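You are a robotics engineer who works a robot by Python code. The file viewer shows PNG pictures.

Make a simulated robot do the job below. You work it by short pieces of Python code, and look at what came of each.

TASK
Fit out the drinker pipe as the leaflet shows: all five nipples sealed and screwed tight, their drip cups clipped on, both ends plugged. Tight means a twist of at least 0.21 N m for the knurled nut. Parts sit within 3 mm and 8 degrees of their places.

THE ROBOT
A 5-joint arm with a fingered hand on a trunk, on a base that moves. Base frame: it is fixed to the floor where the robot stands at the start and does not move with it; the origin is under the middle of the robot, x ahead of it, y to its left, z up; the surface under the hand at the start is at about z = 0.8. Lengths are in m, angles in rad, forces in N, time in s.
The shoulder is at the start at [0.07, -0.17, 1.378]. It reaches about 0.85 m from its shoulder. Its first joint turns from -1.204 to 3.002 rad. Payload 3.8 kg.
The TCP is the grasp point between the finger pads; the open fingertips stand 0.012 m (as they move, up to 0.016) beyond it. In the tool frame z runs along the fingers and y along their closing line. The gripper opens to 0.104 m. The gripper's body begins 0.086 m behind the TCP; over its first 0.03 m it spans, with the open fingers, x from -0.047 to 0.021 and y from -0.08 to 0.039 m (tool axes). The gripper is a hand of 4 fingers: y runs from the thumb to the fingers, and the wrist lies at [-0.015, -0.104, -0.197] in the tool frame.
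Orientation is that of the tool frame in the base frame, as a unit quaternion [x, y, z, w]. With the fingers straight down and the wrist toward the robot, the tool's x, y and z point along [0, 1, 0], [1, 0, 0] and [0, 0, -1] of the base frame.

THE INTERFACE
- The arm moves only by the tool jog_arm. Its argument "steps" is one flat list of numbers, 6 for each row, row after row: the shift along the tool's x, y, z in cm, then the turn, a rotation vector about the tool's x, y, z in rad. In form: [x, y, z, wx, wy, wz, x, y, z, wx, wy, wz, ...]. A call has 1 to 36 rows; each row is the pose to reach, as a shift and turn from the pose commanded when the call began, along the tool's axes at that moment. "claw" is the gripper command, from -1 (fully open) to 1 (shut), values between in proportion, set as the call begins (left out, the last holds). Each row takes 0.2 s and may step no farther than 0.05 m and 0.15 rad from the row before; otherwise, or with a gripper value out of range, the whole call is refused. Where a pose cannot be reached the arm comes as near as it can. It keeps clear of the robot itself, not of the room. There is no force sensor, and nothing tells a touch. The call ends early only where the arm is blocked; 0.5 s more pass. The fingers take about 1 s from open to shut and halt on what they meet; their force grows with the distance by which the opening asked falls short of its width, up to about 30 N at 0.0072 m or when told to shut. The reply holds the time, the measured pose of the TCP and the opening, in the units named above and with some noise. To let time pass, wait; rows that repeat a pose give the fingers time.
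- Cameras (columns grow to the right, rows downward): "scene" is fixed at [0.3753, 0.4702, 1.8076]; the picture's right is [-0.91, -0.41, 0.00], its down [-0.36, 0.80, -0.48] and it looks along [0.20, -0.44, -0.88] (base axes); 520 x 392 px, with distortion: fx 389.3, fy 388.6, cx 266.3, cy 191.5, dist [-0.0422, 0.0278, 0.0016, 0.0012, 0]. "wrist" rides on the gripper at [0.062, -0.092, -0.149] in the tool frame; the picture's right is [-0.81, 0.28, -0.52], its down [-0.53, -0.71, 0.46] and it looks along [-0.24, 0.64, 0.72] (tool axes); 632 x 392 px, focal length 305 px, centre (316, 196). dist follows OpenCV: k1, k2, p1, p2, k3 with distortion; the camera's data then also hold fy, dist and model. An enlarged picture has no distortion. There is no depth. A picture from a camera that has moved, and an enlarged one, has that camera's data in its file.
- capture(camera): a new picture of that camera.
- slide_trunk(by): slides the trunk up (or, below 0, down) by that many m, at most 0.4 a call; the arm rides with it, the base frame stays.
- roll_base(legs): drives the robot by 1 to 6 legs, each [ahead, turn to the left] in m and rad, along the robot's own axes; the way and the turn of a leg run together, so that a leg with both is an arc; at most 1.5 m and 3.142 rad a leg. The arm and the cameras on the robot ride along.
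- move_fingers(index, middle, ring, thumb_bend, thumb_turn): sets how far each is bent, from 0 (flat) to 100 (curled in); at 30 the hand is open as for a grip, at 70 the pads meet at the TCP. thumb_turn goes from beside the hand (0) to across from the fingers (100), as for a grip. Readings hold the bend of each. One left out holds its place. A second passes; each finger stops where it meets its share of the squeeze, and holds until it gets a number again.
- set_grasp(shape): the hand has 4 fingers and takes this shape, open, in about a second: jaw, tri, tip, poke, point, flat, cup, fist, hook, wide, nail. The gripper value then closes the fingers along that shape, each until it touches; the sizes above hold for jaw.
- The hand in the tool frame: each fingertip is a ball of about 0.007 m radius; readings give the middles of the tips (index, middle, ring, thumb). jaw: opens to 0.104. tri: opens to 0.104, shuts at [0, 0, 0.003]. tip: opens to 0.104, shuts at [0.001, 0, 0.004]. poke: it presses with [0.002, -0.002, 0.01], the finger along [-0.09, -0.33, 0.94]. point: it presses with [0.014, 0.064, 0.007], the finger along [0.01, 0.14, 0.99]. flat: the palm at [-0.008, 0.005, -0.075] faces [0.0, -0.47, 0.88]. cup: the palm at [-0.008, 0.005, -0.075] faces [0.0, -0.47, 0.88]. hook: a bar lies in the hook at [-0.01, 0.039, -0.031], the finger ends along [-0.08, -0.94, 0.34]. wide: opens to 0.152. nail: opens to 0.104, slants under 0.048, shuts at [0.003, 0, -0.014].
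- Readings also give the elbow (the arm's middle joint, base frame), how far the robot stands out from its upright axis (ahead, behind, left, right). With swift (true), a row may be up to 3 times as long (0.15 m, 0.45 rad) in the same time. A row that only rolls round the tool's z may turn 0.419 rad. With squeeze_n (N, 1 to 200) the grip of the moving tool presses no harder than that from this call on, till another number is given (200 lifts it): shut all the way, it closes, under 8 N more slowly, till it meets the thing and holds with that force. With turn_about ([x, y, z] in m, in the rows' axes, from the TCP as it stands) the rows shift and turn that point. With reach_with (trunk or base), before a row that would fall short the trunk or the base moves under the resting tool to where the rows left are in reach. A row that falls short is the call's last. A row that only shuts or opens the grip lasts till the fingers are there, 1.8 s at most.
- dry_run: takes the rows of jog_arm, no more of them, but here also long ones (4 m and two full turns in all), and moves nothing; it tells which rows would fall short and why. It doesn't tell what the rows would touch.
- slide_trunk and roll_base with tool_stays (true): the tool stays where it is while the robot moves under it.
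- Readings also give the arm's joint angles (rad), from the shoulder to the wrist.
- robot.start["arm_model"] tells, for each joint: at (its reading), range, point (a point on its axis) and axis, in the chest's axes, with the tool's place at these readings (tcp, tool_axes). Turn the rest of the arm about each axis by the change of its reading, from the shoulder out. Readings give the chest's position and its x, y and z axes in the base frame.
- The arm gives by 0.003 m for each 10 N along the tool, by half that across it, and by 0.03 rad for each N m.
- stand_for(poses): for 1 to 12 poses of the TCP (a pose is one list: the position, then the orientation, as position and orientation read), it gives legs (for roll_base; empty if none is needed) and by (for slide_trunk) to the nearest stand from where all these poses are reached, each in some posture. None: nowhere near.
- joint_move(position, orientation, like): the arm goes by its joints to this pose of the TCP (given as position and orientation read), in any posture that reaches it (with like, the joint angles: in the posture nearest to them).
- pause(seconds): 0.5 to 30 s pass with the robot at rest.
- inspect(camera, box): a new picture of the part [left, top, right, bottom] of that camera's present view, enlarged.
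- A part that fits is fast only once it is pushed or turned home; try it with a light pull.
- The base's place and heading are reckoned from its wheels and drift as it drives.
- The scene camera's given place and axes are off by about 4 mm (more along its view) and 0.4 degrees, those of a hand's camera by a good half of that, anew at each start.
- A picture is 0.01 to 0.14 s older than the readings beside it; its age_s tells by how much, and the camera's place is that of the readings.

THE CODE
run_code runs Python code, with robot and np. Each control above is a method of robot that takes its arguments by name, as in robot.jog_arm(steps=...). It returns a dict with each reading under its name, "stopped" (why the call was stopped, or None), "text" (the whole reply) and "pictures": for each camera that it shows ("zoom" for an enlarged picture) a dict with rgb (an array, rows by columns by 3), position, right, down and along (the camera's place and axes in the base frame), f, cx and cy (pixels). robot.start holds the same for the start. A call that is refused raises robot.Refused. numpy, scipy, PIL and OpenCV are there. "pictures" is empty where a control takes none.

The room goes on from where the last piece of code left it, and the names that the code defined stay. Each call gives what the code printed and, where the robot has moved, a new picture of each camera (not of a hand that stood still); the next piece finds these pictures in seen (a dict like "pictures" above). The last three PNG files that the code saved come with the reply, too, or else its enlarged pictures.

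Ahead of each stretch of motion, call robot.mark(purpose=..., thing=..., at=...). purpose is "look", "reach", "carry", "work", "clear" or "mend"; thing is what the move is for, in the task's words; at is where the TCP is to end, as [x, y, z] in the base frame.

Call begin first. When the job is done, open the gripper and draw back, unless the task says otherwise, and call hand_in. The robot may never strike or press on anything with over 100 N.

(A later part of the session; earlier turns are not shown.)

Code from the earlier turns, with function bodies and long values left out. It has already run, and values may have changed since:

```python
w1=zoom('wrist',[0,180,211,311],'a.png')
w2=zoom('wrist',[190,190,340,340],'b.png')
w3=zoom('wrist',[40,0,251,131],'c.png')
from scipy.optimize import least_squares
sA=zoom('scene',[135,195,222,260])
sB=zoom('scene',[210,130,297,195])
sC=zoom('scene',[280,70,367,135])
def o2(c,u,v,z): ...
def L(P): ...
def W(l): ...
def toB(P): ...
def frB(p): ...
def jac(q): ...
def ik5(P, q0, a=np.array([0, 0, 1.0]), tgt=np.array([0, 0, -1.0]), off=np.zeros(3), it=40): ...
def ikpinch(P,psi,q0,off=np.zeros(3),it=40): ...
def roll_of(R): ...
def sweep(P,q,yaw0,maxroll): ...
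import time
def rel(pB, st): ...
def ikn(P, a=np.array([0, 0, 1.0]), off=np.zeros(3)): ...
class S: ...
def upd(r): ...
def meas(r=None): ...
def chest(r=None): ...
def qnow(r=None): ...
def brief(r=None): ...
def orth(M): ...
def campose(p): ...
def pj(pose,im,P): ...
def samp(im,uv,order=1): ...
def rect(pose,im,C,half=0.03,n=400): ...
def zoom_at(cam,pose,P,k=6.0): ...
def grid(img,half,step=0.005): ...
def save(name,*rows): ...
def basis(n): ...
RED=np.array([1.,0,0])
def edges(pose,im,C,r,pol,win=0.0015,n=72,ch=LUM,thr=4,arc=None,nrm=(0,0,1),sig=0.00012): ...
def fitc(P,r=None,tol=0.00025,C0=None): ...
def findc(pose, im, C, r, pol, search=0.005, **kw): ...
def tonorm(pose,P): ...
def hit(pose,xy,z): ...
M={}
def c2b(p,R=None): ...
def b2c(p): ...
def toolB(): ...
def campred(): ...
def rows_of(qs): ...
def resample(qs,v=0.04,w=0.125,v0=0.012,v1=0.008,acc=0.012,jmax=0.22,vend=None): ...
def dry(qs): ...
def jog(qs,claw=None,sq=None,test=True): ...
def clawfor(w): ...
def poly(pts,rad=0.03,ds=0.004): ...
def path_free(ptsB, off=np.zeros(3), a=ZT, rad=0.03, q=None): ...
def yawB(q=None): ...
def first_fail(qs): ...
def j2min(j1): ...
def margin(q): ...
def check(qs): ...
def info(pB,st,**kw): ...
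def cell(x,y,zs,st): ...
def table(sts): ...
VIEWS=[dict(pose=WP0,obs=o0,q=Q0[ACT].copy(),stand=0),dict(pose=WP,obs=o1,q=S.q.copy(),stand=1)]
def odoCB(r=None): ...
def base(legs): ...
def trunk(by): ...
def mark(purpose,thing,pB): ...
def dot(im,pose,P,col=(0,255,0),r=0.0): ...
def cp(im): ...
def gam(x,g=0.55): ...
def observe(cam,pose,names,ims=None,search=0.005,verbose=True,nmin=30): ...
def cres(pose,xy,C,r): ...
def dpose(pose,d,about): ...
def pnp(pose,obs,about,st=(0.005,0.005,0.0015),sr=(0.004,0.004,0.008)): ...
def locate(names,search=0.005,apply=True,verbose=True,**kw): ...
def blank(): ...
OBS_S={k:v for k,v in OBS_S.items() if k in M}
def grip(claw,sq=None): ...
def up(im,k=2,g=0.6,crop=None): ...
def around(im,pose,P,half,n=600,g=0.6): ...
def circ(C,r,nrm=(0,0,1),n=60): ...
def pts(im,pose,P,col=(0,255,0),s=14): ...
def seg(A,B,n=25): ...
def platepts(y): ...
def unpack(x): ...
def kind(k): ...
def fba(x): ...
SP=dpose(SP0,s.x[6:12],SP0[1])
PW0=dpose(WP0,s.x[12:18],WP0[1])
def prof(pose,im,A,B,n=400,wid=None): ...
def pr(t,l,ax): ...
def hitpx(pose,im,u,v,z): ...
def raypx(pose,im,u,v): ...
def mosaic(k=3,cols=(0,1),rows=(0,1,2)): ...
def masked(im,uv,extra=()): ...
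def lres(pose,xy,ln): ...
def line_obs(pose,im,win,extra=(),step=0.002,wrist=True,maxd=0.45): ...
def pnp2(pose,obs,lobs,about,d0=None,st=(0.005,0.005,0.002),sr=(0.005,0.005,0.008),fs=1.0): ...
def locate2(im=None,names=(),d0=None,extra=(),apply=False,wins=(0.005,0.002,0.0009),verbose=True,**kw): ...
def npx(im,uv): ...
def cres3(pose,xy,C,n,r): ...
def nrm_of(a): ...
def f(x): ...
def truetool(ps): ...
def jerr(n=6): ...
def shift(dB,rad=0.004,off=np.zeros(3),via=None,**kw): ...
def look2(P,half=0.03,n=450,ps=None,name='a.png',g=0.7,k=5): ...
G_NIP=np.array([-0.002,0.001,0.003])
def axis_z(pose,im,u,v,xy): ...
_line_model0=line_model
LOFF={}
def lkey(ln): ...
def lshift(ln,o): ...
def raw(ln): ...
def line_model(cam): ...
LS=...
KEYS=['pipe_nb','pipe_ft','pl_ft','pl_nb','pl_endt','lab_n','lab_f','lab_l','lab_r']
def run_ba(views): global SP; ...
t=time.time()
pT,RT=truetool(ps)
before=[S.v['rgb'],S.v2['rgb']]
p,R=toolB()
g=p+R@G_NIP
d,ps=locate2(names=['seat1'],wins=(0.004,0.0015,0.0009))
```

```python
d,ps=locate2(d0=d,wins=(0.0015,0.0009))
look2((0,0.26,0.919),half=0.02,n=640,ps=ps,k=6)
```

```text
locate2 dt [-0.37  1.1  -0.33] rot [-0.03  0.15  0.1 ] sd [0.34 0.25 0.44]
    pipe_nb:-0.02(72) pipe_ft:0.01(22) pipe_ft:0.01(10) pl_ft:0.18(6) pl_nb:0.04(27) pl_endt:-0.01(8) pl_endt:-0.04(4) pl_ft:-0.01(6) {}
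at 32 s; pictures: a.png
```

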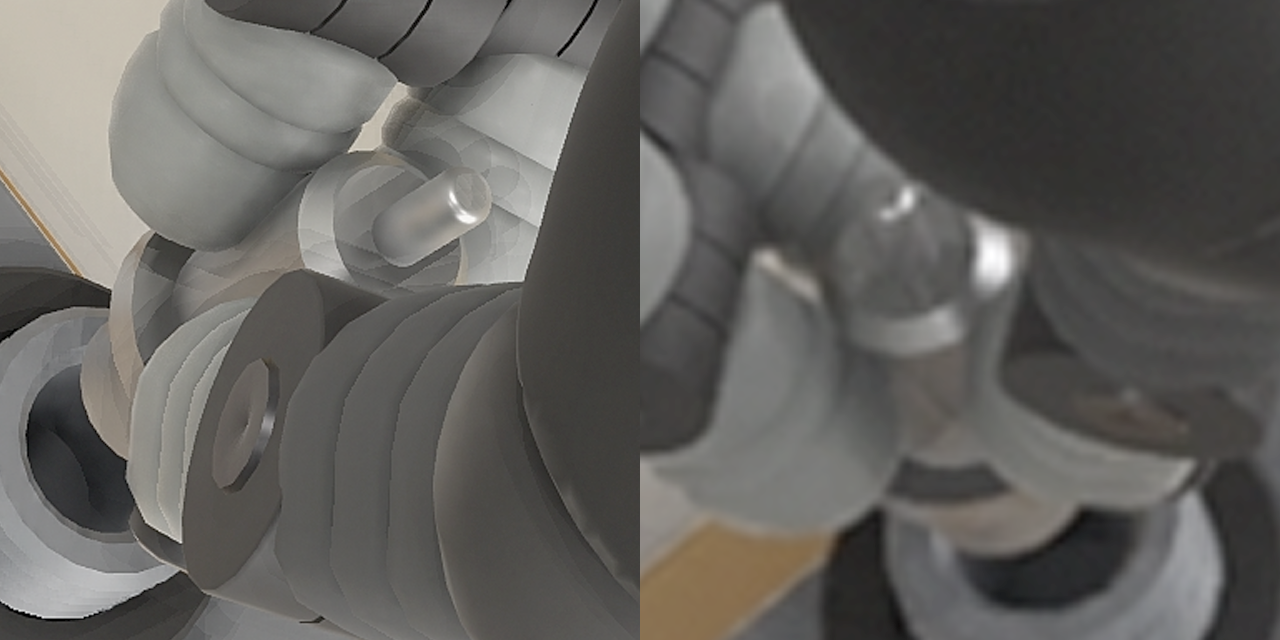

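```python
NIP=dict(tip=(0.0283,0),pin=(0.0204,0),ch=(0.019,0.0058),top=(0.0204,0.0043),ft=(0.0028,0.0085),fb=(0,0.0085))
def pres(pose,xy,P):
    d=np.c_[xy,np.ones(len(xy))]@pose[0].T; d/=np.linalg.norm(d,axis=1)[:,None]; w=P-pose[1]; e=w-(d@w)[:,None]*d
    return (e@pose[0][:,:2]).ravel()
def fit_axis(dat,geo,C0,extra0=(),sig=0.0002,prior=None):
    def f(x):
        n=nrm_of(x[3:5]); g=geo(x[5:]); res=[]
        for p_,xy,k in dat:
            h,r=g[k]; res.append(pres(p_,xy,x[:3]+n*h)/sig*1.5 if r==0 else cres3(p_,xy,x[:3]+n*h,n,r)/sig)
        if prior is not None: res.append(prior(x))
        return np.concatenate(res)
    s=least_squares(f,np.r_[C0,0,0,extra0],x_scale=[1e-3]*3+[0.05,0.05]+[1e-3]*len(extra0),loss='soft_l1')
    print('C',s.x[:3],'tilt deg',np.degrees(s.x[3:5]),'extra',s.x[5:],'sd',np.sqrt(np.diag(np.linalg.inv(s.jac.T@s.jac))),'rms',np.sqrt(np.mean(s.fun**2)))
    return s.x
v,v2=S.v,S.v2
dat=[(ps,npx(v,[(468,194)]),'tip'),(ps,npx(v,[(398,237)]),'pin'),(ps,npx(v,[(298,225),(303,190),(320,165),(350,151),(385,151),(303,262),(465,260)]),'ch'),
(ps,npx(v,[(333,222),(342,185),(370,166),(345,265)]),'top'),(ps,npx(v,[(133,300),(138,265),(156,234),(143,360)]),'ft'),(ps,npx(v,[(109,310),(114,280),(130,250),(113,355),(128,398)]),'fb'),
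(ps,npx(v,[(80,380),(85,350),(98,330),(88,415),(108,443),(126,458)]),'st'),
(SP,npx(v2,[(256,195)]),'tip'),(SP,npx(v2,[(215,343),(255,353),(300,347),(325,335),(375,262)]),'ch'),(SP,npx(v2,[(225,315),(265,316),(300,305),(330,262)]),'top'),
(SP,npx(v2,[(255,492),(290,501),(330,500),(360,488)]),'ft'),(SP,npx(v2,[(295,535),(325,552),(360,556),(400,543),(432,512)]),'st')]
x=fit_axis(dat,lambda e:dict(NIP,st=(-e[0],e[1])),(0,0.26,0.912),(0.009,0.0053),prior=lambda x:np.array([(x[6]-0.0053)/0.0004]))
n=nrm_of(x[3:5]); pT,RT=truetool(ps); print('flange in tool',RT.T@(x[:3]-pT),'axis in tool',RT.T@n,'stem end',x[:3]-n*x[5])
out=[]
for v_,p_ in ((cp(v),ps),(cp(v2),SP)):
    for k,(h,r_) in dict(NIP,st=(-x[5],x[6])).items(): pts(v_,p_,circ(x[:3]+n*h,r_,n,30))
    pts(v_,p_,circ((0,0.26,0.8891),0.00593),(255,0,0)); out.append(v_['rgb'])
save('a.png',out)
```

```text
C [-0.0012  0.2621  0.9116] tilt deg [-0.0143  0.3001] extra [0.0111 0.0052] sd [0.0004 0.0001 0.0006 0.009  0.0046 0.0006 0.0002] rms 1.3781321140514748
flange in tool [-0.0008  0.0007  0.016 ] axis in tool [ 0.0055 -0.0007 -1.    ] stem end [-0.0012  0.262   0.9006]
at 32 s; pictures: a.png
```

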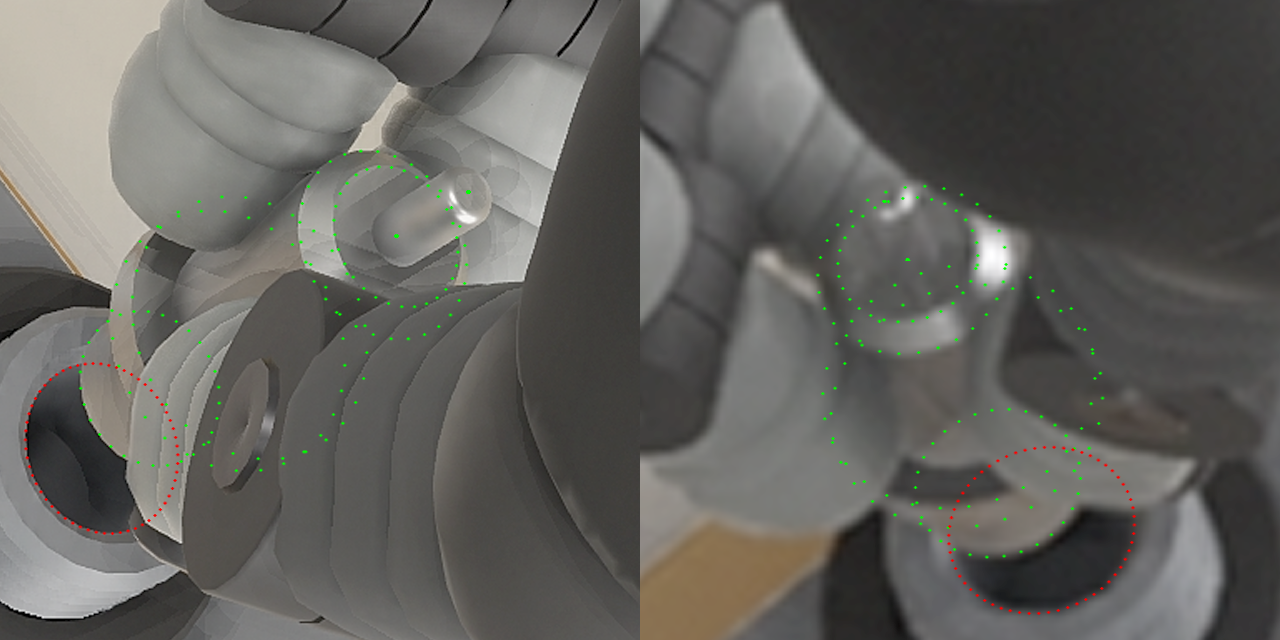

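```python
NIP_T=np.array([-0.0008,0.0007,0.016])
jog(shift((0.0009,-0.0021,-0.008),off=NIP_T,v=0.005,v0=0.003,v1=0.003))
d,ps=locate2(d0=d,wins=(0.002,0.0009),verbose=False); pT,RT=truetool(ps); Cf=pT+RT@NIP_T; print('flange',Cf); blank()
```

```text
locate2 dt [-0.25  0.32 -0.01] rot [-0.07  0.07  0.18] sd [0.35 0.23 0.53]
flange [-0.0001  0.2592  0.904 ]
at 33 s; pictures: scene, wrist
```

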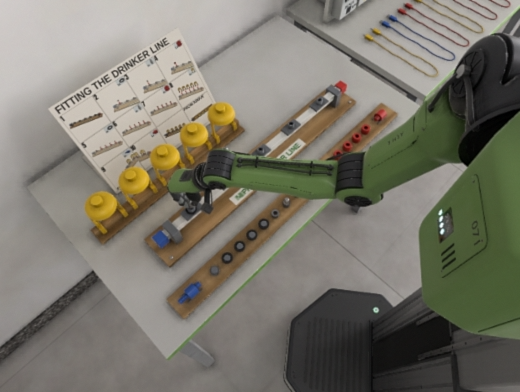

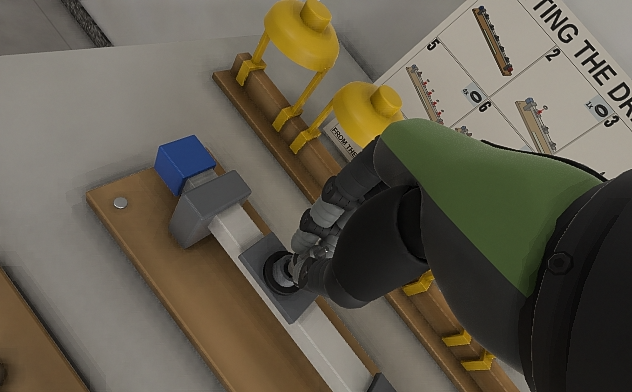

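```python
jog(shift((0,0.0006,-0.0152),via=[(0,0.0006,-0.002)],rad=0.001,off=NIP_T,v=0.004,v0=0.002,v1=0.003)); print(S.r['grip_width'],S.r['fingertips']); jerr(1)
d,ps=locate2(d0=d,wins=(0.002,0.0009),verbose=False); pT,RT=truetool(ps); Cf=pT+RT@NIP_T; print('flange if unshifted',Cf)
def show_nip(C,ps,half=0.02,n=450):
    look2(np.array(C)+[0,0,0.01],half=half,n=n,ps=ps,k=6); out=[]
    for v_,p_ in ((S.v,ps),(S.v2,SP)):
        if v_ is None: continue
        v_=cp(v_)
        for k in ('tip','ch','ft'): pts(v_,p_,circ(np.array(C)+[0,0,NIP[k][0]],NIP[k][1],n=24))
        out.append(v_['rgb'])
    save('a.png',out)
show_nip((0,0.26,0.890),ps)
```

```text
0.0027 [[0.0096, 0.0054, 0.0047], [-0.008, 0.0079, 0.0044], [-0.0259, -0.0034, -0.0662], [0.0013, -0.0109, 0.0026]]
q [ 0.2502  0.136   1.2139 -0.8324  0.2204] err mrad [-2.2 -0.   2.1  1.4  1.6]
locate2 dt [0.25 0.3  0.65] rot [ 0.05  0.05 -0.14] sd [0.33 0.18 0.52]
flange if unshifted [0.0004 0.2598 0.8894]
at 34 s; pictures: scene, wrist, a.png
```

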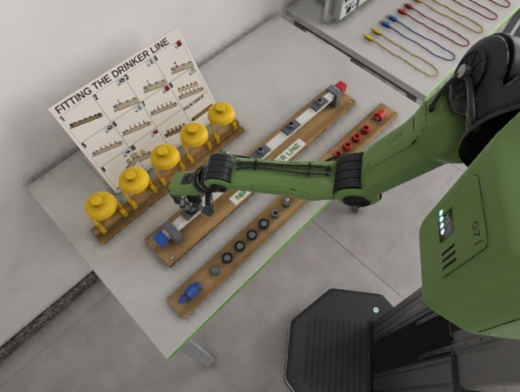

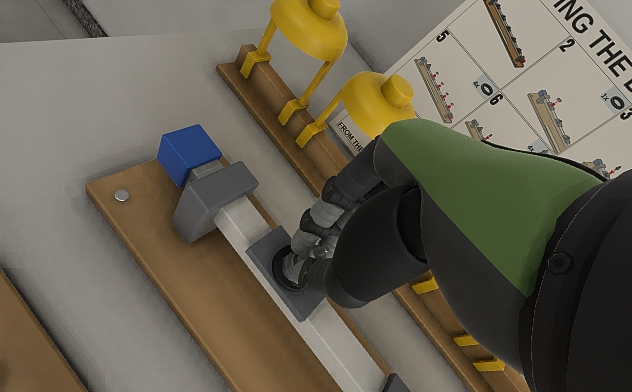

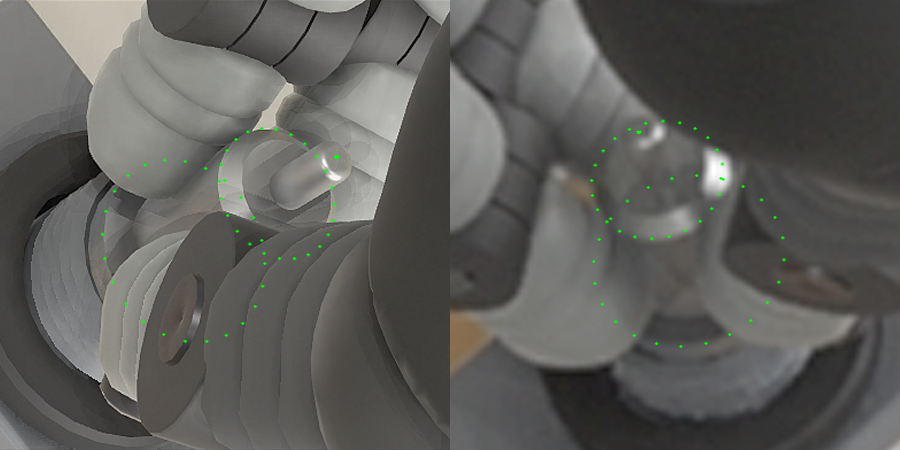

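```python
mark('work','nipple',(0,0.26,0.904))
jog(shift((-0.0003,0.0001,-0.0025),off=NIP_T,v=0.002,v0=0.002,v1=0.002)); print(S.r['grip_width'],S.r['fingertips']); jerr(1)
d,ps=locate2(d0=d,wins=(0.002,0.0009),verbose=False); pT,RT=truetool(ps); Cf=pT+RT@NIP_T; print('flange if unshifted',Cf)
show_nip((0,0.26,0.890),ps)
```

```text
0.0028 [[0.0087, 0.0045, 0.0045], [-0.008, 0.0069, 0.004], [-0.0259, -0.0034, -0.0662], [0.0013, -0.0109, 0.0026]]
q [ 0.2514  0.135   1.2035 -0.8229  0.2187] err mrad [-1.4  1.   9.5 -3.1  3.3]
locate2 dt [0.75 0.26 2.75] rot [ 0.08 -0.03 -0.25] sd [0.33 0.17 0.52]
flange if unshifted [0.0006 0.2598 0.889 ]
at 35 s; pictures: scene, wrist, a.png
```

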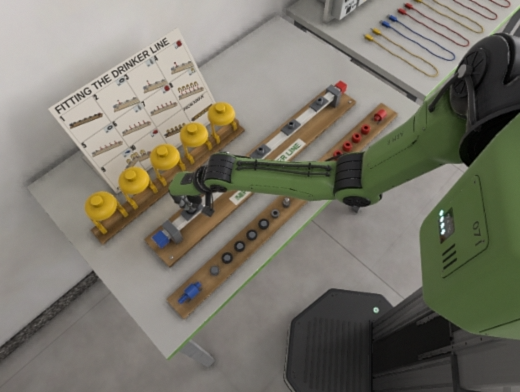

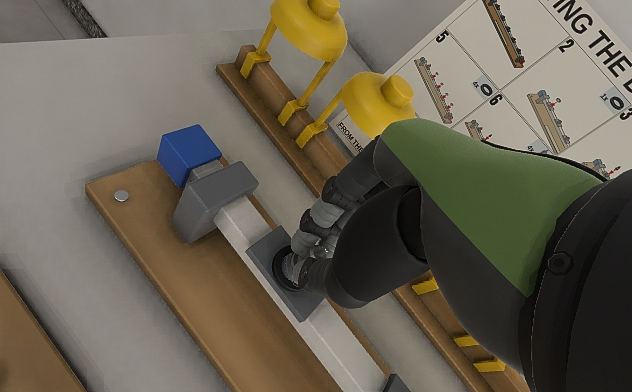

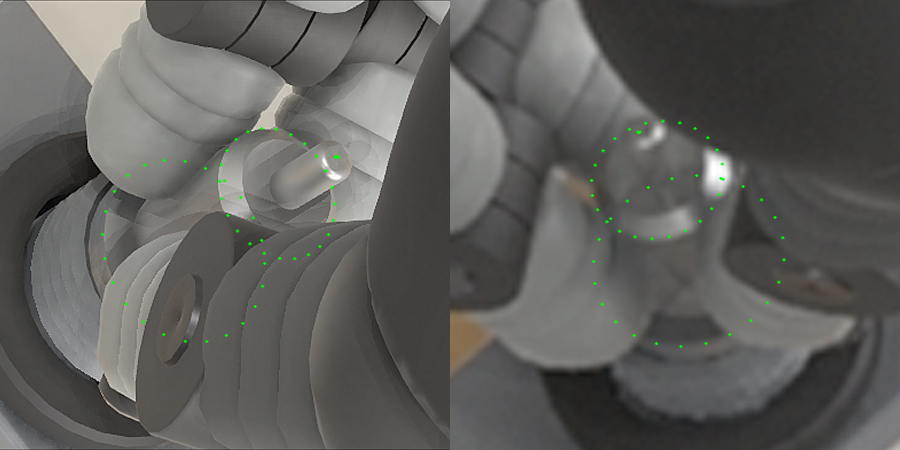

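```python
mark('clear','nipple',(0,0.26,0.94))
jog(shift((0,0,0.003),v=0.003),claw=clawfor(0.034))
print(S.r['grip_width'])
mark('reach','knurled nut',(-0.15,-0.138,0.825))
p,R=toolB()
jog(resample(path_free([(p[0],p[1],0.95),(-0.10,0.05,0.935),(-0.15,-0.138,0.905),(-0.15,-0.138,0.872)],rad=[0.018,0.08,0.025]),v0=0.006)); jerr(1); print(yawB())
upd(robot.set_grasp(shape='tip')); brief()
d,ps=locate(['nut1','nut2','nut3','ring5','ring4','ring3'],search=0.006,apply=False)
d,ps=locate2(names=['nut1','nut2','nut3','ring5','ring4','ring3'],d0=d,wins=(0.002,0.0015,0.0009))
look2((-0.15,-0.138,0.82),half=0.022,n=500,ps=ps)
z_=zoom_at('scene',SP,(0,0.26,0.895)); v3=around(z_,SP,(0,0.26,0.897),0.03,500,0.7)
save('a.png',[S.v['rgb'],v3['rgb']])
```

```text
0.012
q [-0.7762  0.8066  1.4967 -0.1686  1.0281] err mrad [ 1.2 -5.6 -0.7 -0.4 -5.1]
20.37807924930154
time 40.6
position [0.4634, -0.1881, 0.8707]
orientation [0.707, 0.707, 0.0, 0.0]
grip_width 0.0957
shape tip
bend [32.0, 91.0, 95.0, 34.0, 97.0]
fingertips [[-0.0006, 0.0552, 0.0028], [-0.009, -0.0037, -0.0445], [-0.0253, -0.0067, -0.0552], [0.0002, -0.0594, 0.0018]]
joint angles [-0.773, 0.801, 0.0, 1.494, 0.0, -0.169, 1.023]
robot x, y, heading [0.1327, 0.1967, 0.298]
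chest position [0.1318, 0.1962, 1.4804]
chest axes [[0.9573, 0.2892, 0.0], [-0.2892, 0.9573, 0.0002], [0.0, -0.0002, 1.0]]
   nut1 d mm [ 0.51 -0.53] r 6.81 n 72
   nut3 d mm [ 0.62 -1.21] r 6.82 n 72
locate: dt mm [ 0.49  0.31 -1.53] drot deg [-0.02  0.19 -0.08] rms {'nut1': 0.07, 'nut3': 0.08}
   nut1 d mm [-0.01  0.21] r 6.77 n 72
   nut3 d mm [-0.06  0.12] r 6.77 n 72
locate2 dt [ 0.17  0.27 -1.1 ] rot [0.14 0.06 0.  ] sd [0.06 0.08 0.14]
    pipe_nb:0.06(89) pipe_ft:0.01(29) pipe_ft:0.05(12) pl_ft:-0.02(4) pl_nb:-0.03(27) pl_endt:-0.02(8) lab_n:0.03(114) lab_f:0.00(110) {'nut1': 0.09, 'nut3': 0.09}
at 41 s; pictures: scene, wrist, a.png
```

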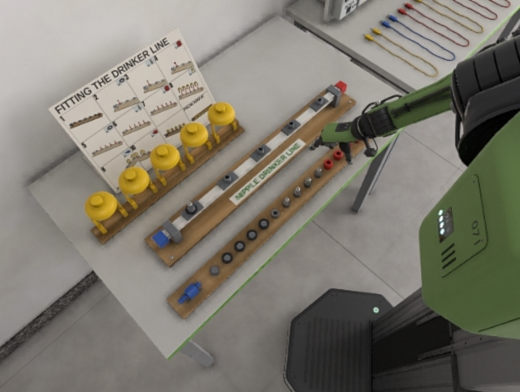

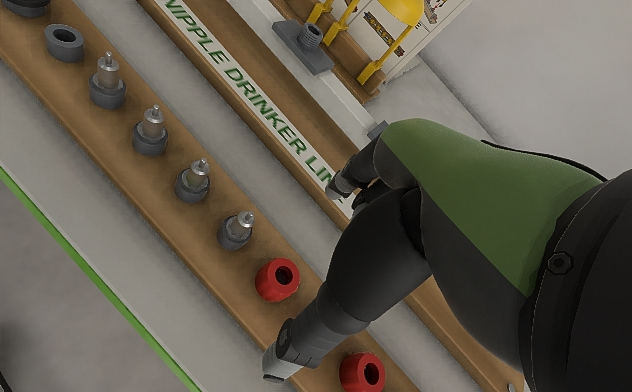

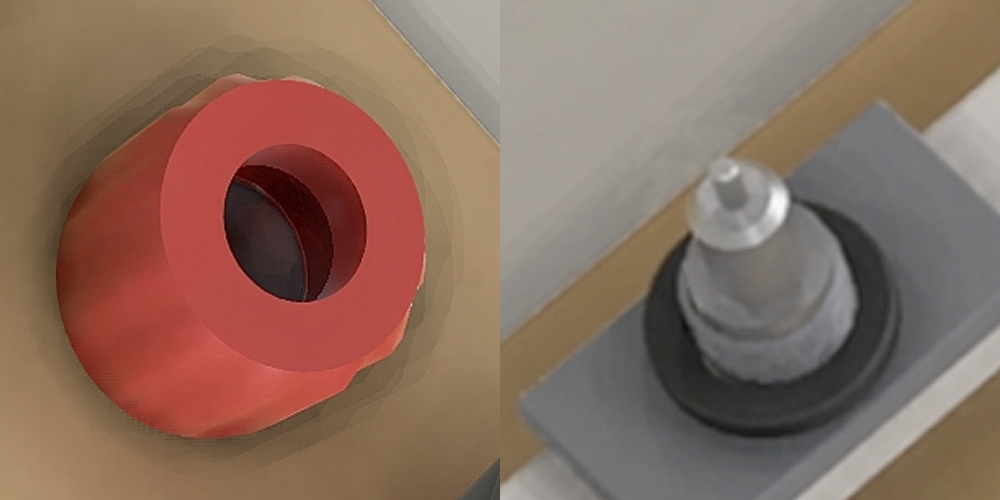

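```python
S.CB=(S.CB[0],S.CB[1]+d[:3])
G_NUT=np.array([-0.001,-0.0005,0.003])
jog(resample(path_free([(-0.15,-0.138,0.85),(-0.15,-0.138,0.8215)],off=G_NUT,rad=0.008),v=0.012,v0=0.006,v1=0.005),claw=clawfor(0.040)); print(S.r['grip_width'],S.r['fingertips'])
d,ps=locate2(names=['nut1','nut3'],wins=(0.002,0.0012,0.0009),verbose=True)
pT,RT=truetool(ps); print('grasp pt',pT+RT@G_NUT)
look2((-0.15,-0.138,0.8215),half=0.04,n=600,ps=ps,k=3.5)
tips=pT+(np.array(S.r['fingertips'])+[-0.0009,0,0])@RT.T
save('a.png',[dot(cp(S.v),ps,tips[[0,3]],r=0.0068),dot(cp(S.v2),SP,tips[[0,3]],r=0.0068)])
```

```text
0.0415 [[-0.0001, 0.0254, 0.0028], [-0.0093, -0.0035, -0.0477], [-0.0254, -0.0075, -0.0555], [0.0013, -0.0269, 0.002]]
locate2 dt [-7.3  -0.    5.42] rot [-0.13 -0.45  1.05] sd [0.89 5.   0.76]
    pipe_nb:0.28(26) pipe_ft:0.05(27) pl_nb:-0.05(9) lab_n:-0.19(25) {}
grasp pt [-0.1573 -0.138   0.8269]
at 42 s; pictures: scene, wrist, a.png
```

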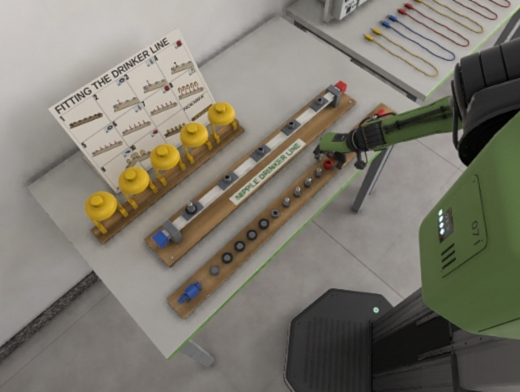

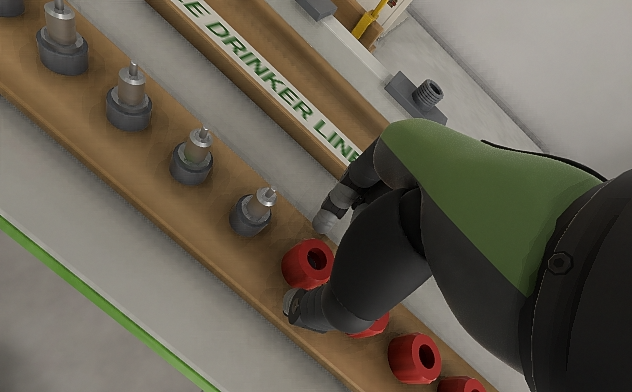

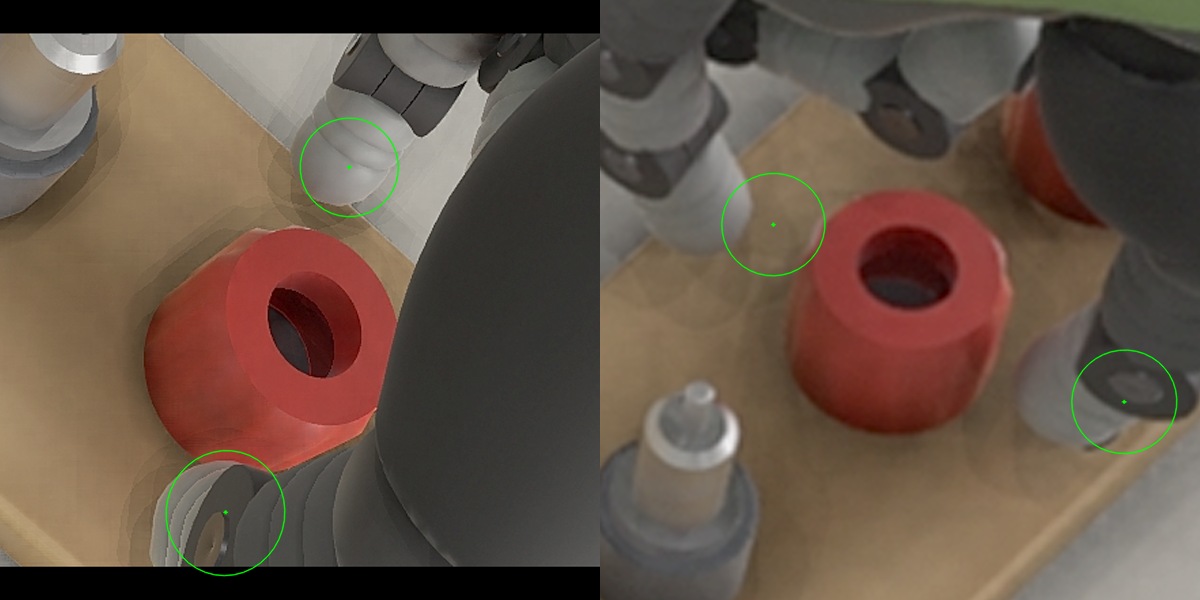

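```python
VIEWS.pop()
def locall(names,search=0.004,verbose=False,**kw):
    pose=campred(); about=toolB()[0]; obs=observe('wrist',pose,names,search=search,verbose=verbose)
    d0=pnp(pose,obs,about)[0] if obs else np.zeros(6)
    im=mosaic(); d=d0
    for win in (0.0015,0.0009):
        lobs=line_obs(dpose(pose,d,about),im,win); d,sd=pnp2(pose,obs,lobs,about,d,**kw)
    ps=dpose(pose,d,about)
    print('locall dt',np.round(d[:3]*1e3,2),'rot',np.round(np.degrees(d[3:]),2),'sd',np.round(sd[:3]*1e3,2),{k:round(float(np.sqrt(np.mean(cres(ps,xy,M[k][0],M[k][1])**2)))*1e3,2) for k,xy in obs.items()},'lines',np.round(max([abs(np.median(lres(ps,xy,ln))) for ln,xy in lobs]+[0])*1e3,2))
    VIEWS.append(dict(pose=ps,pred=pose,obs=obs,lobs=lobs,q=S.q.copy(),stand=S.stand,CB=(S.CB[0].copy(),S.CB[1].copy()),r=S.log[-1],d=d))
    return d,ps
d,ps=locall(['nut1','nut3'])
pT,RT=truetool(ps); print('grasp pt',pT+RT@G_NUT)
look2((-0.15,-0.138,0.8215),half=0.04,n=600,ps=ps,k=3.5)
tips=pT+(np.array(S.r['fingertips'])+[-0.0009,0,0])@RT.T
save('a.png',[dot(cp(S.v),ps,tips[[0,3]],r=0.0068),dot(cp(S.v2),SP,tips[[0,3]],r=0.0068)])
```

```text
locall dt [2.04 0.26 1.61] rot [ 0.23 -0.01 -0.21] sd [0.15 0.09 0.19] {'nut1': 0.08, 'nut3': 0.09} lines 0.46
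grasp pt [-0.148  -0.1377  0.8231]
at 42 s; pictures: a.png
```

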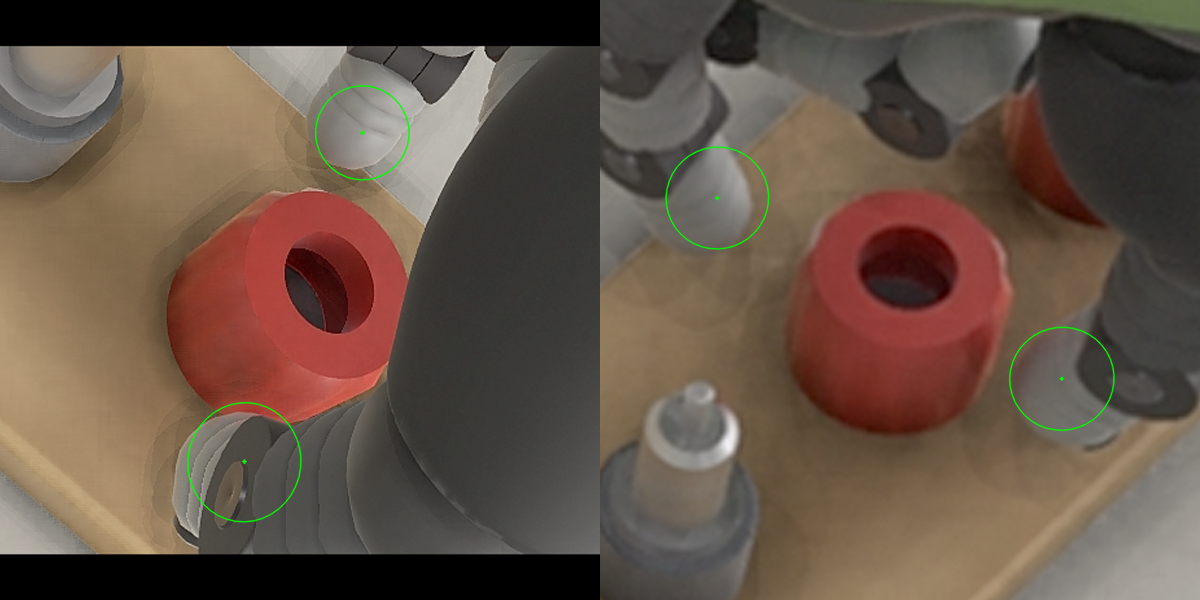

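```python
jog(shift((-0.002,-0.0003,-0.001),v=0.003),claw=clawfor(0.032))
grip(1,10)
S.CB=(S.CB[0],S.CB[1]+d[:3])
mark('carry','knurled nut',(0,0.26,0.905))
p,R=toolB(); g=p+R@G_NUT; print(g)
qs=resample(path_free([(g[0],g[1],0.875),(-0.10,0.0,0.945),(-0.02,0.22,0.965),(0,0.26,0.962),(0,0.26,0.942)],off=G_NUT,rad=[0.025,0.06,0.03,0.015]),v0=0.004)
jog(qs); jerr(1); print(S.r['grip_width'],S.r['fingertips'])
d,ps=locate2(wins=(0.004,0.0015,0.0009),d0=[-0.002,0,-0.001,0,0,0])
look2((0,0.26,0.93),half=0.032,n=640,ps=ps,k=4)
```

```text
width 0.0214 bend [62.0, 96.0, 98.0, 61.0, 100.0] tips [[-0.0001, 0.0164, 0.0035], [-0.0084, -0.0032, -0.0517], [-0.025, -0.0074, -0.06], [0.0011, -0.0195, 0.0026]]
[-0.15   -0.138   0.8221]
q [ 0.2306  0.1444  1.3815 -0.982   0.2352] err mrad [  5.4  -3.4 -11.5   3.   -1.2]
0.0213 [[-0.0001, 0.0164, 0.0035], [-0.0072, -0.0029, -0.0583], [-0.025, -0.0054, -0.0642], [0.0011, -0.0195, 0.0026]]
locate2 dt [-1.93  1.11 -1.88] rot [ 0.01  0.19 -0.12] sd [0.37 0.32 0.44]
    pipe_nb:-0.03(72) pipe_ft:0.06(24) pipe_ft:0.04(10) pl_ft:-0.07(6) pl_nb:0.05(27) pl_endt:0.02(8) pl_endt:0.02(6) pl_ft:-0.06(6) {}
at 48 s; pictures: scene, wrist, a.png
```

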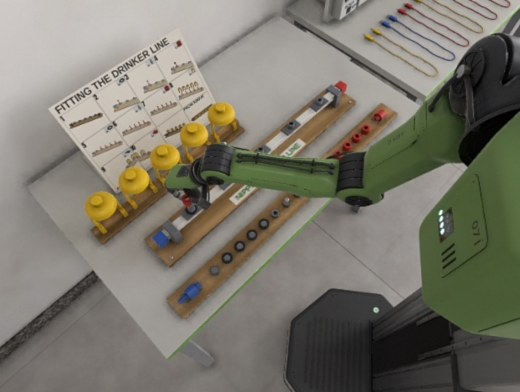

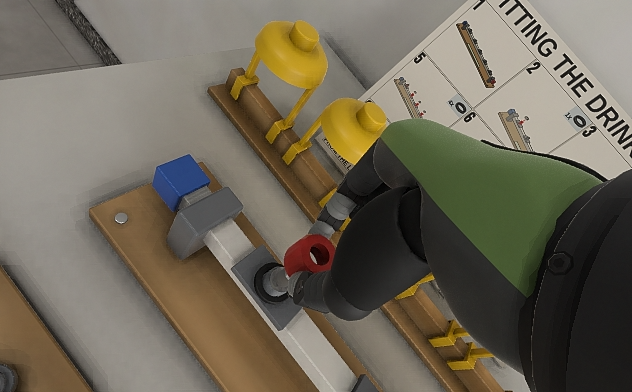

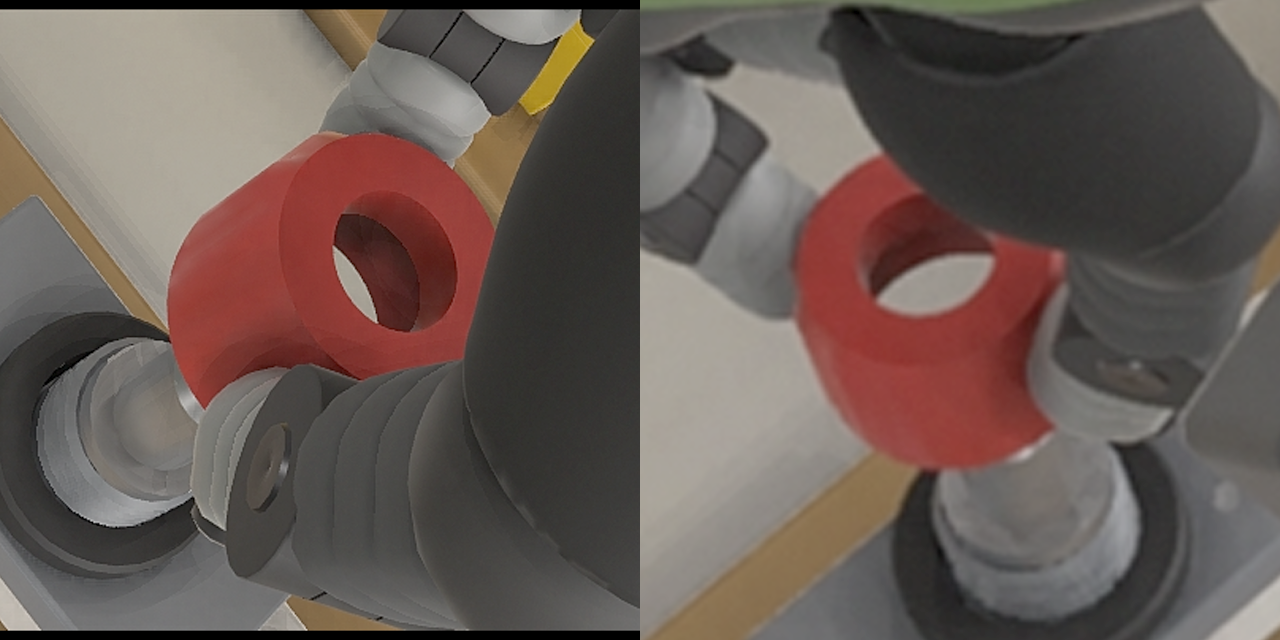

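```python
REDN=np.array([1.,-0.5,-0.5]); NUT_H=0.0205; NUT_R=0.0124
def arc_dirs(n,cam,C,which,spread):
    a,b=basis(n); w=cam-C; t0=np.arctan2(w@b,w@a)+(0 if which=='near' else np.pi); return (t0-spread,t0+spread)
def nut_obs(pose,im,C,n,win,scene=False):
    sig=0.00025 if scene else 0.00012; out=[]
    P=edges(pose,im,C,0.00672,1,win=win,ch=RED,nrm=n,sig=sig,thr=5)
    if len(P)>8: out.append((pose,tonorm(pose,P),'hole'))
    P=edges(pose,im,C-n*NUT_H,NUT_R,-1,win=win,ch=REDN,nrm=n,sig=sig,thr=15,n=30,arc=arc_dirs(n,pose[1],C,'near',1.0))
    if len(P)>5: out.append((pose,tonorm(pose,P),'bot'))
    return out
def fit_nut(views,C0,tilt0=(0,0),wins=(0.003,0.0015,0.0008),sigt=0.15,freeH=False,verbose=True):
    x=np.r_[C0,tilt0,NUT_H]
    for win in wins:
        n=nrm_of(x[3:5]); dat=sum([nut_obs(p_,im,x[:3],n,win,sc) for p_,im,sc in views],[])
        def f(x):
            n=nrm_of(x[3:5]); g=dict(hole=(0,0.00672),bot=(-x[5],NUT_R)); fs=max(1,win/0.0008)
            r=np.concatenate([cres3(p_,xy,x[:3]+n*g[k][0],n,g[k][1])/0.0002 for p_,xy,k in dat]); r=np.sign(r)*fs*np.sqrt(np.log1p((r/fs)**2))
            return np.r_[r,x[3:5]/sigt,(x[5]-NUT_H)/(0.002 if freeH else 0.0001),(x[2]-C0[2])/0.005]
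        s=least_squares(f,x,x_scale=[1e-3]*3+[0.05,0.05,1e-3]); x=s.x
    if verbose: print('nut top',x[:3],'tilt',np.round(np.degrees(x[3:5]),1),'H',round(x[5],4),'sd',np.round(np.sqrt(np.diag(np.linalg.inv(s.jac.T@s.jac)))[:3]*1e3,2),[(k,len(xy)) for _,xy,k in dat])
    return x
def draw_nut(x,ps):
    n=nrm_of(x[3:5]); out=[]
    for v_,p_ in ((S.v,ps),(S.v2,SP)):
        if v_ is None: continue
        v_=cp(v_); pts(v_,p_,circ(x[:3],0.00672,n,30)); pts(v_,p_,circ(x[:3],NUT_R,n,30)); pts(v_,p_,circ(x[:3]-n*x[5],NUT_R,n,30),(0,255,255)); out.append(v_['rgb'])
    save('a.png',out)
pT,RT=truetool(ps); C0=pT+RT@np.array([-0.001,-0.0005,-0.004])
a=zoom_at('wrist',ps,C0-[0,0,0.008],k=5); b=zoom_at('scene',SP,C0)
x=fit_nut([(ps,a,False),(SP,b,True)],C0,freeH=True); n=nrm_of(x[3:5])
print('in tool',RT.T@(x[:3]-pT),RT.T@n,'bottom',x[:3]-n*x[5]); draw_nut(x,ps)
```

```text
nut top [-0.0007  0.2611  0.9476] tilt [ 5.5 -4.3] H 0.0208 sd [0.16 0.05 0.24] [('hole', 59), ('bot', 20), ('hole', 55), ('bot', 19)]
in tool [-0.0015  0.0006 -0.0045] [-0.1055  0.0535 -0.993 ] bottom [-0.0027  0.2626  0.927 ]
at 48 s; pictures: a.png
```

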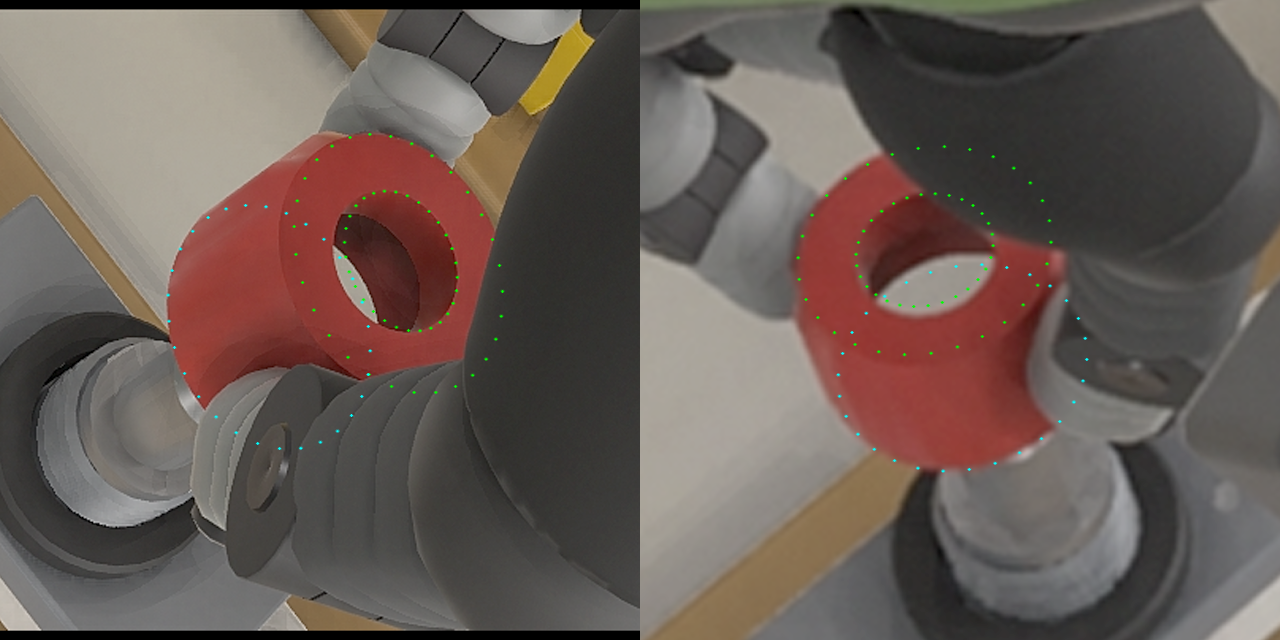

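```python
def nut_obs(pose,im,C,n,win,scene=False):
    sig=0.00025 if scene else 0.00012; out=[]
    P=edges(pose,im,C,0.00672,1,win=win,ch=REDN,nrm=n,sig=sig,thr=8)
    if len(P)>8: out.append((pose,tonorm(pose,P),'hole'))
    P=edges(pose,im,C-n*NUT_H,NUT_R,-1,win=win,ch=REDN,nrm=n,sig=sig,thr=12,n=30,arc=arc_dirs(n,pose[1],C,'near',1.0))
    if len(P)>5: out.append((pose,tonorm(pose,P),'bot'))
    return out
x=fit_nut([(ps,a,False),(SP,b,True)],C0,freeH=True); n=nrm_of(x[3:5])
print('in tool',RT.T@(x[:3]-pT),RT.T@n,'bottom',x[:3]-n*x[5]); draw_nut(x,ps)
b2=zoom_at('scene',SP,(-0.15,-0.23,0.82)); fit_nut([(SP,b2,True),],(-0.15,-0.23,0.8293),freeH=True,sigt=0.001)
```

```text
nut top [-0.0011  0.2613  0.9474] tilt [-1.1 -1.6] H 0.0216 sd [0.16 0.06 0.25] [('hole', 60), ('hole', 54), ('bot', 18)]
in tool [-0.0011  0.0004 -0.0043] [-0.0161 -0.0327 -0.9993] bottom [-0.0006  0.262   0.9258]
nut top [-0.1454 -0.2401  0.8147] tilt [ 0. -0.] H 0.0204 sd [0.97 2.11 3.08] [('hole', 72), ('bot', 12)]
at 48 s; pictures: a.png
```

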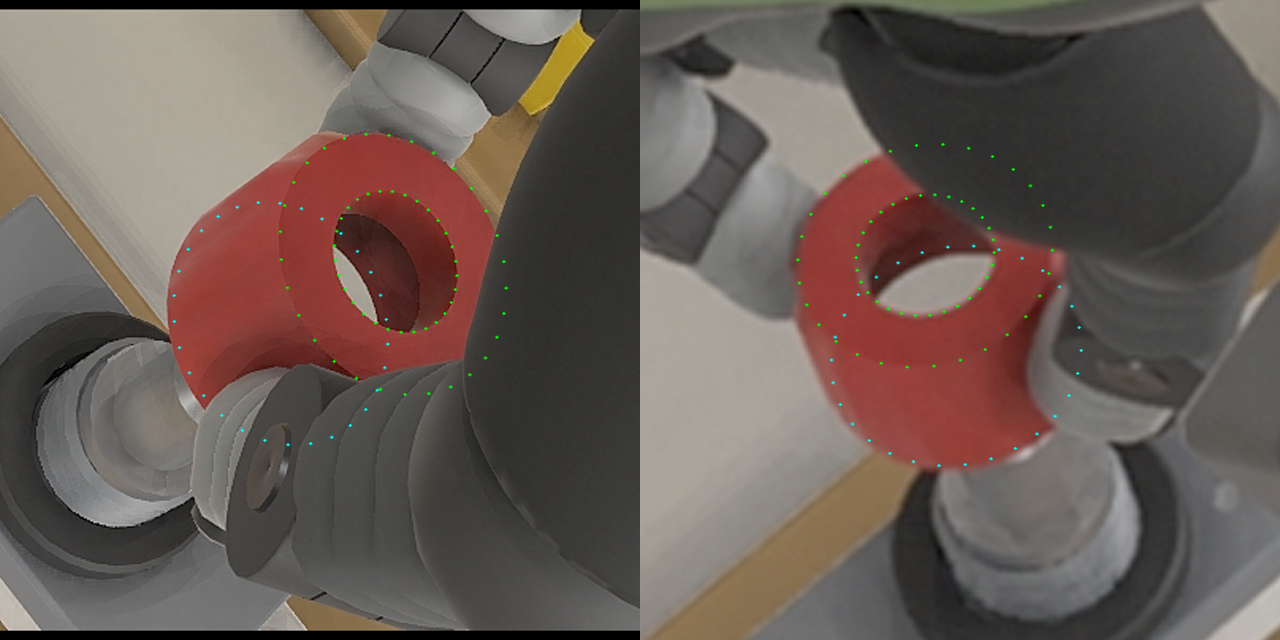

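```python
NUT_H=0.022; NUT_R=0.0127
NUT_T=np.array([-0.0011,0.0004,-0.0043])
def nutpose(ps,C0=None,scene=True,draw=True,**kw):
    pT,RT=truetool(ps)
    if C0 is None: C0=pT+RT@NUT_T
    C0=np.array(C0,float)
    look2(C0-[0,0,0.009],half=0.026,n=450,ps=ps,k=5)
    a=zoom_at('wrist',ps,C0-[0,0,0.008],k=5); vs=[(ps,a,False)]
    if scene: vs.append((SP,zoom_at('scene',SP,C0),True))
    x=fit_nut(vs,C0,**kw)
    if draw: draw_nut(x,ps)
    return x
jog(shift((0.0009,-0.0015,-0.029),via=[(0.0009,-0.0015,-0.008)],off=NUT_T,v=0.01,v0=0.004,v1=0.004))
d,ps=locate2(wins=(0.003,0.0015,0.0009),d0=d,verbose=False); x=nutpose(ps)
```

```text
locate2 dt [-2.04  0.16 -1.29] rot [-0.04  0.22 -0.02] sd [0.35 0.21 0.53]
nut top [-0.001   0.2588  0.9203] tilt [-0.1 -1. ] H 0.0219 sd [0.12 0.04 0.18] [('hole', 72), ('bot', 20), ('hole', 52), ('bot', 24)]
at 49 s; pictures: scene, wrist, a.png
```

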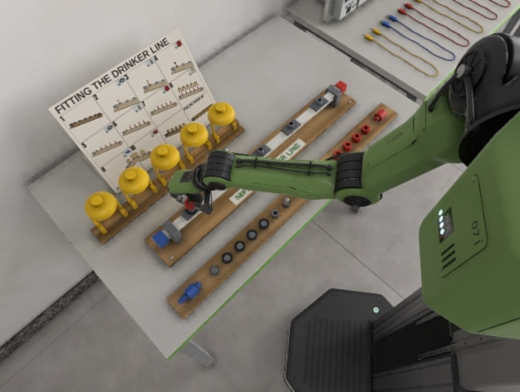

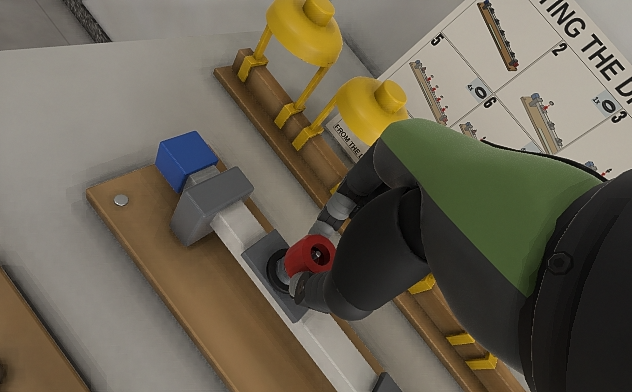

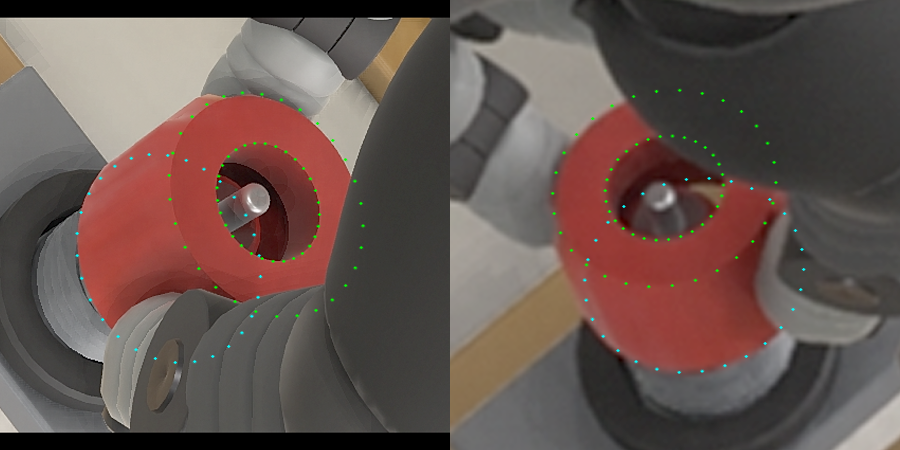

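```python
jog(shift((0.0008,0.001,-0.0095),via=[(0.0008,0.001,-0.002)],rad=0.001,off=NUT_T,v=0.003,v0=0.002,v1=0.002)); jerr(1)
d,ps=locate2(wins=(0.003,0.0015,0.0009),d0=d,verbose=False); x=nutpose(ps); pT,RT=truetool(ps); print('in tool',RT.T@(x[:3]-pT))
```

```text
q [ 0.2508  0.1363  1.2173 -0.8364  0.2209] err mrad [ 4.2 -0.3 -7.3 -1.6  2.1]
locate2 dt [-1.53 -0.04 -1.15] rot [ 0.03  0.21 -0.21] sd [0.33 0.17 0.52]
nut top [0.0008 0.2595 0.9103] tilt [-0.4 -1.1] H 0.022 sd [0.12 0.04 0.18] [('hole', 72), ('bot', 20), ('hole', 52), ('bot', 24)]
in tool [-0.0012  0.0001 -0.0049]
at 50 s; pictures: scene, wrist, a.png
```

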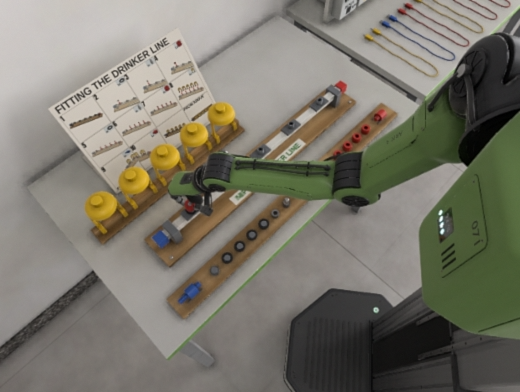

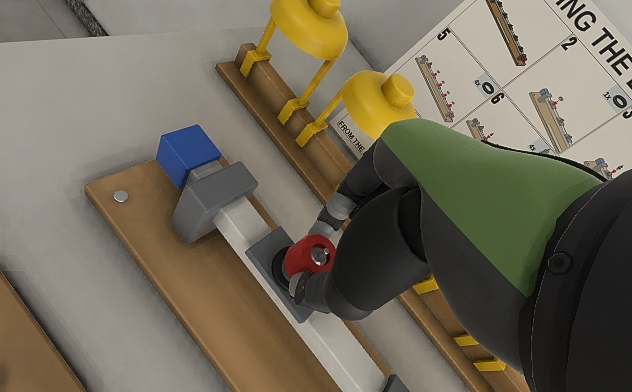

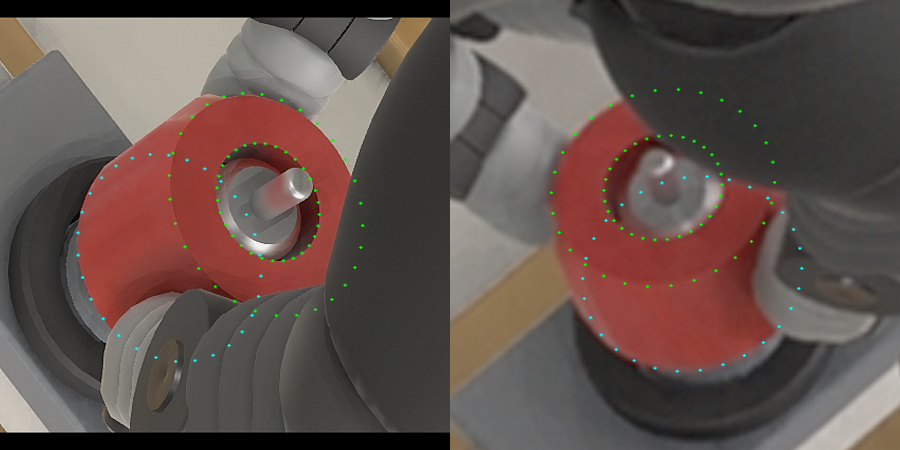

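```python
NUT_T=np.array([-0.0012,0.0001,-0.0049])
jog(shift((-0.0005,0.0003,-0.004),off=NUT_T,v=0.002,v0=0.002,v1=0.002)); jerr(1)
d,ps=locate2(wins=(0.003,0.0015,0.0009),d0=d,verbose=False); x=nutpose(ps); pT,RT=truetool(ps); print('in tool',RT.T@(x[:3]-pT))
```

```text
q [ 0.2528  0.1345  1.2003 -0.8211  0.2178] err mrad [ 4.2 -0.5 -6.3 -2.9  4.2]
locate2 dt [-2.29 -0.14 -0.88] rot [ 0.04  0.26 -0.33] sd [0.35 0.16 0.55]
nut top [-0.0002  0.2601  0.9065] tilt [-0.4 -1.3] H 0.0221 sd [0.15 0.05 0.25] [('hole', 66), ('bot', 19), ('hole', 52), ('bot', 24)]
in tool [-0.001   0.0005 -0.0049]
at 51 s; pictures: scene, wrist, a.png
```

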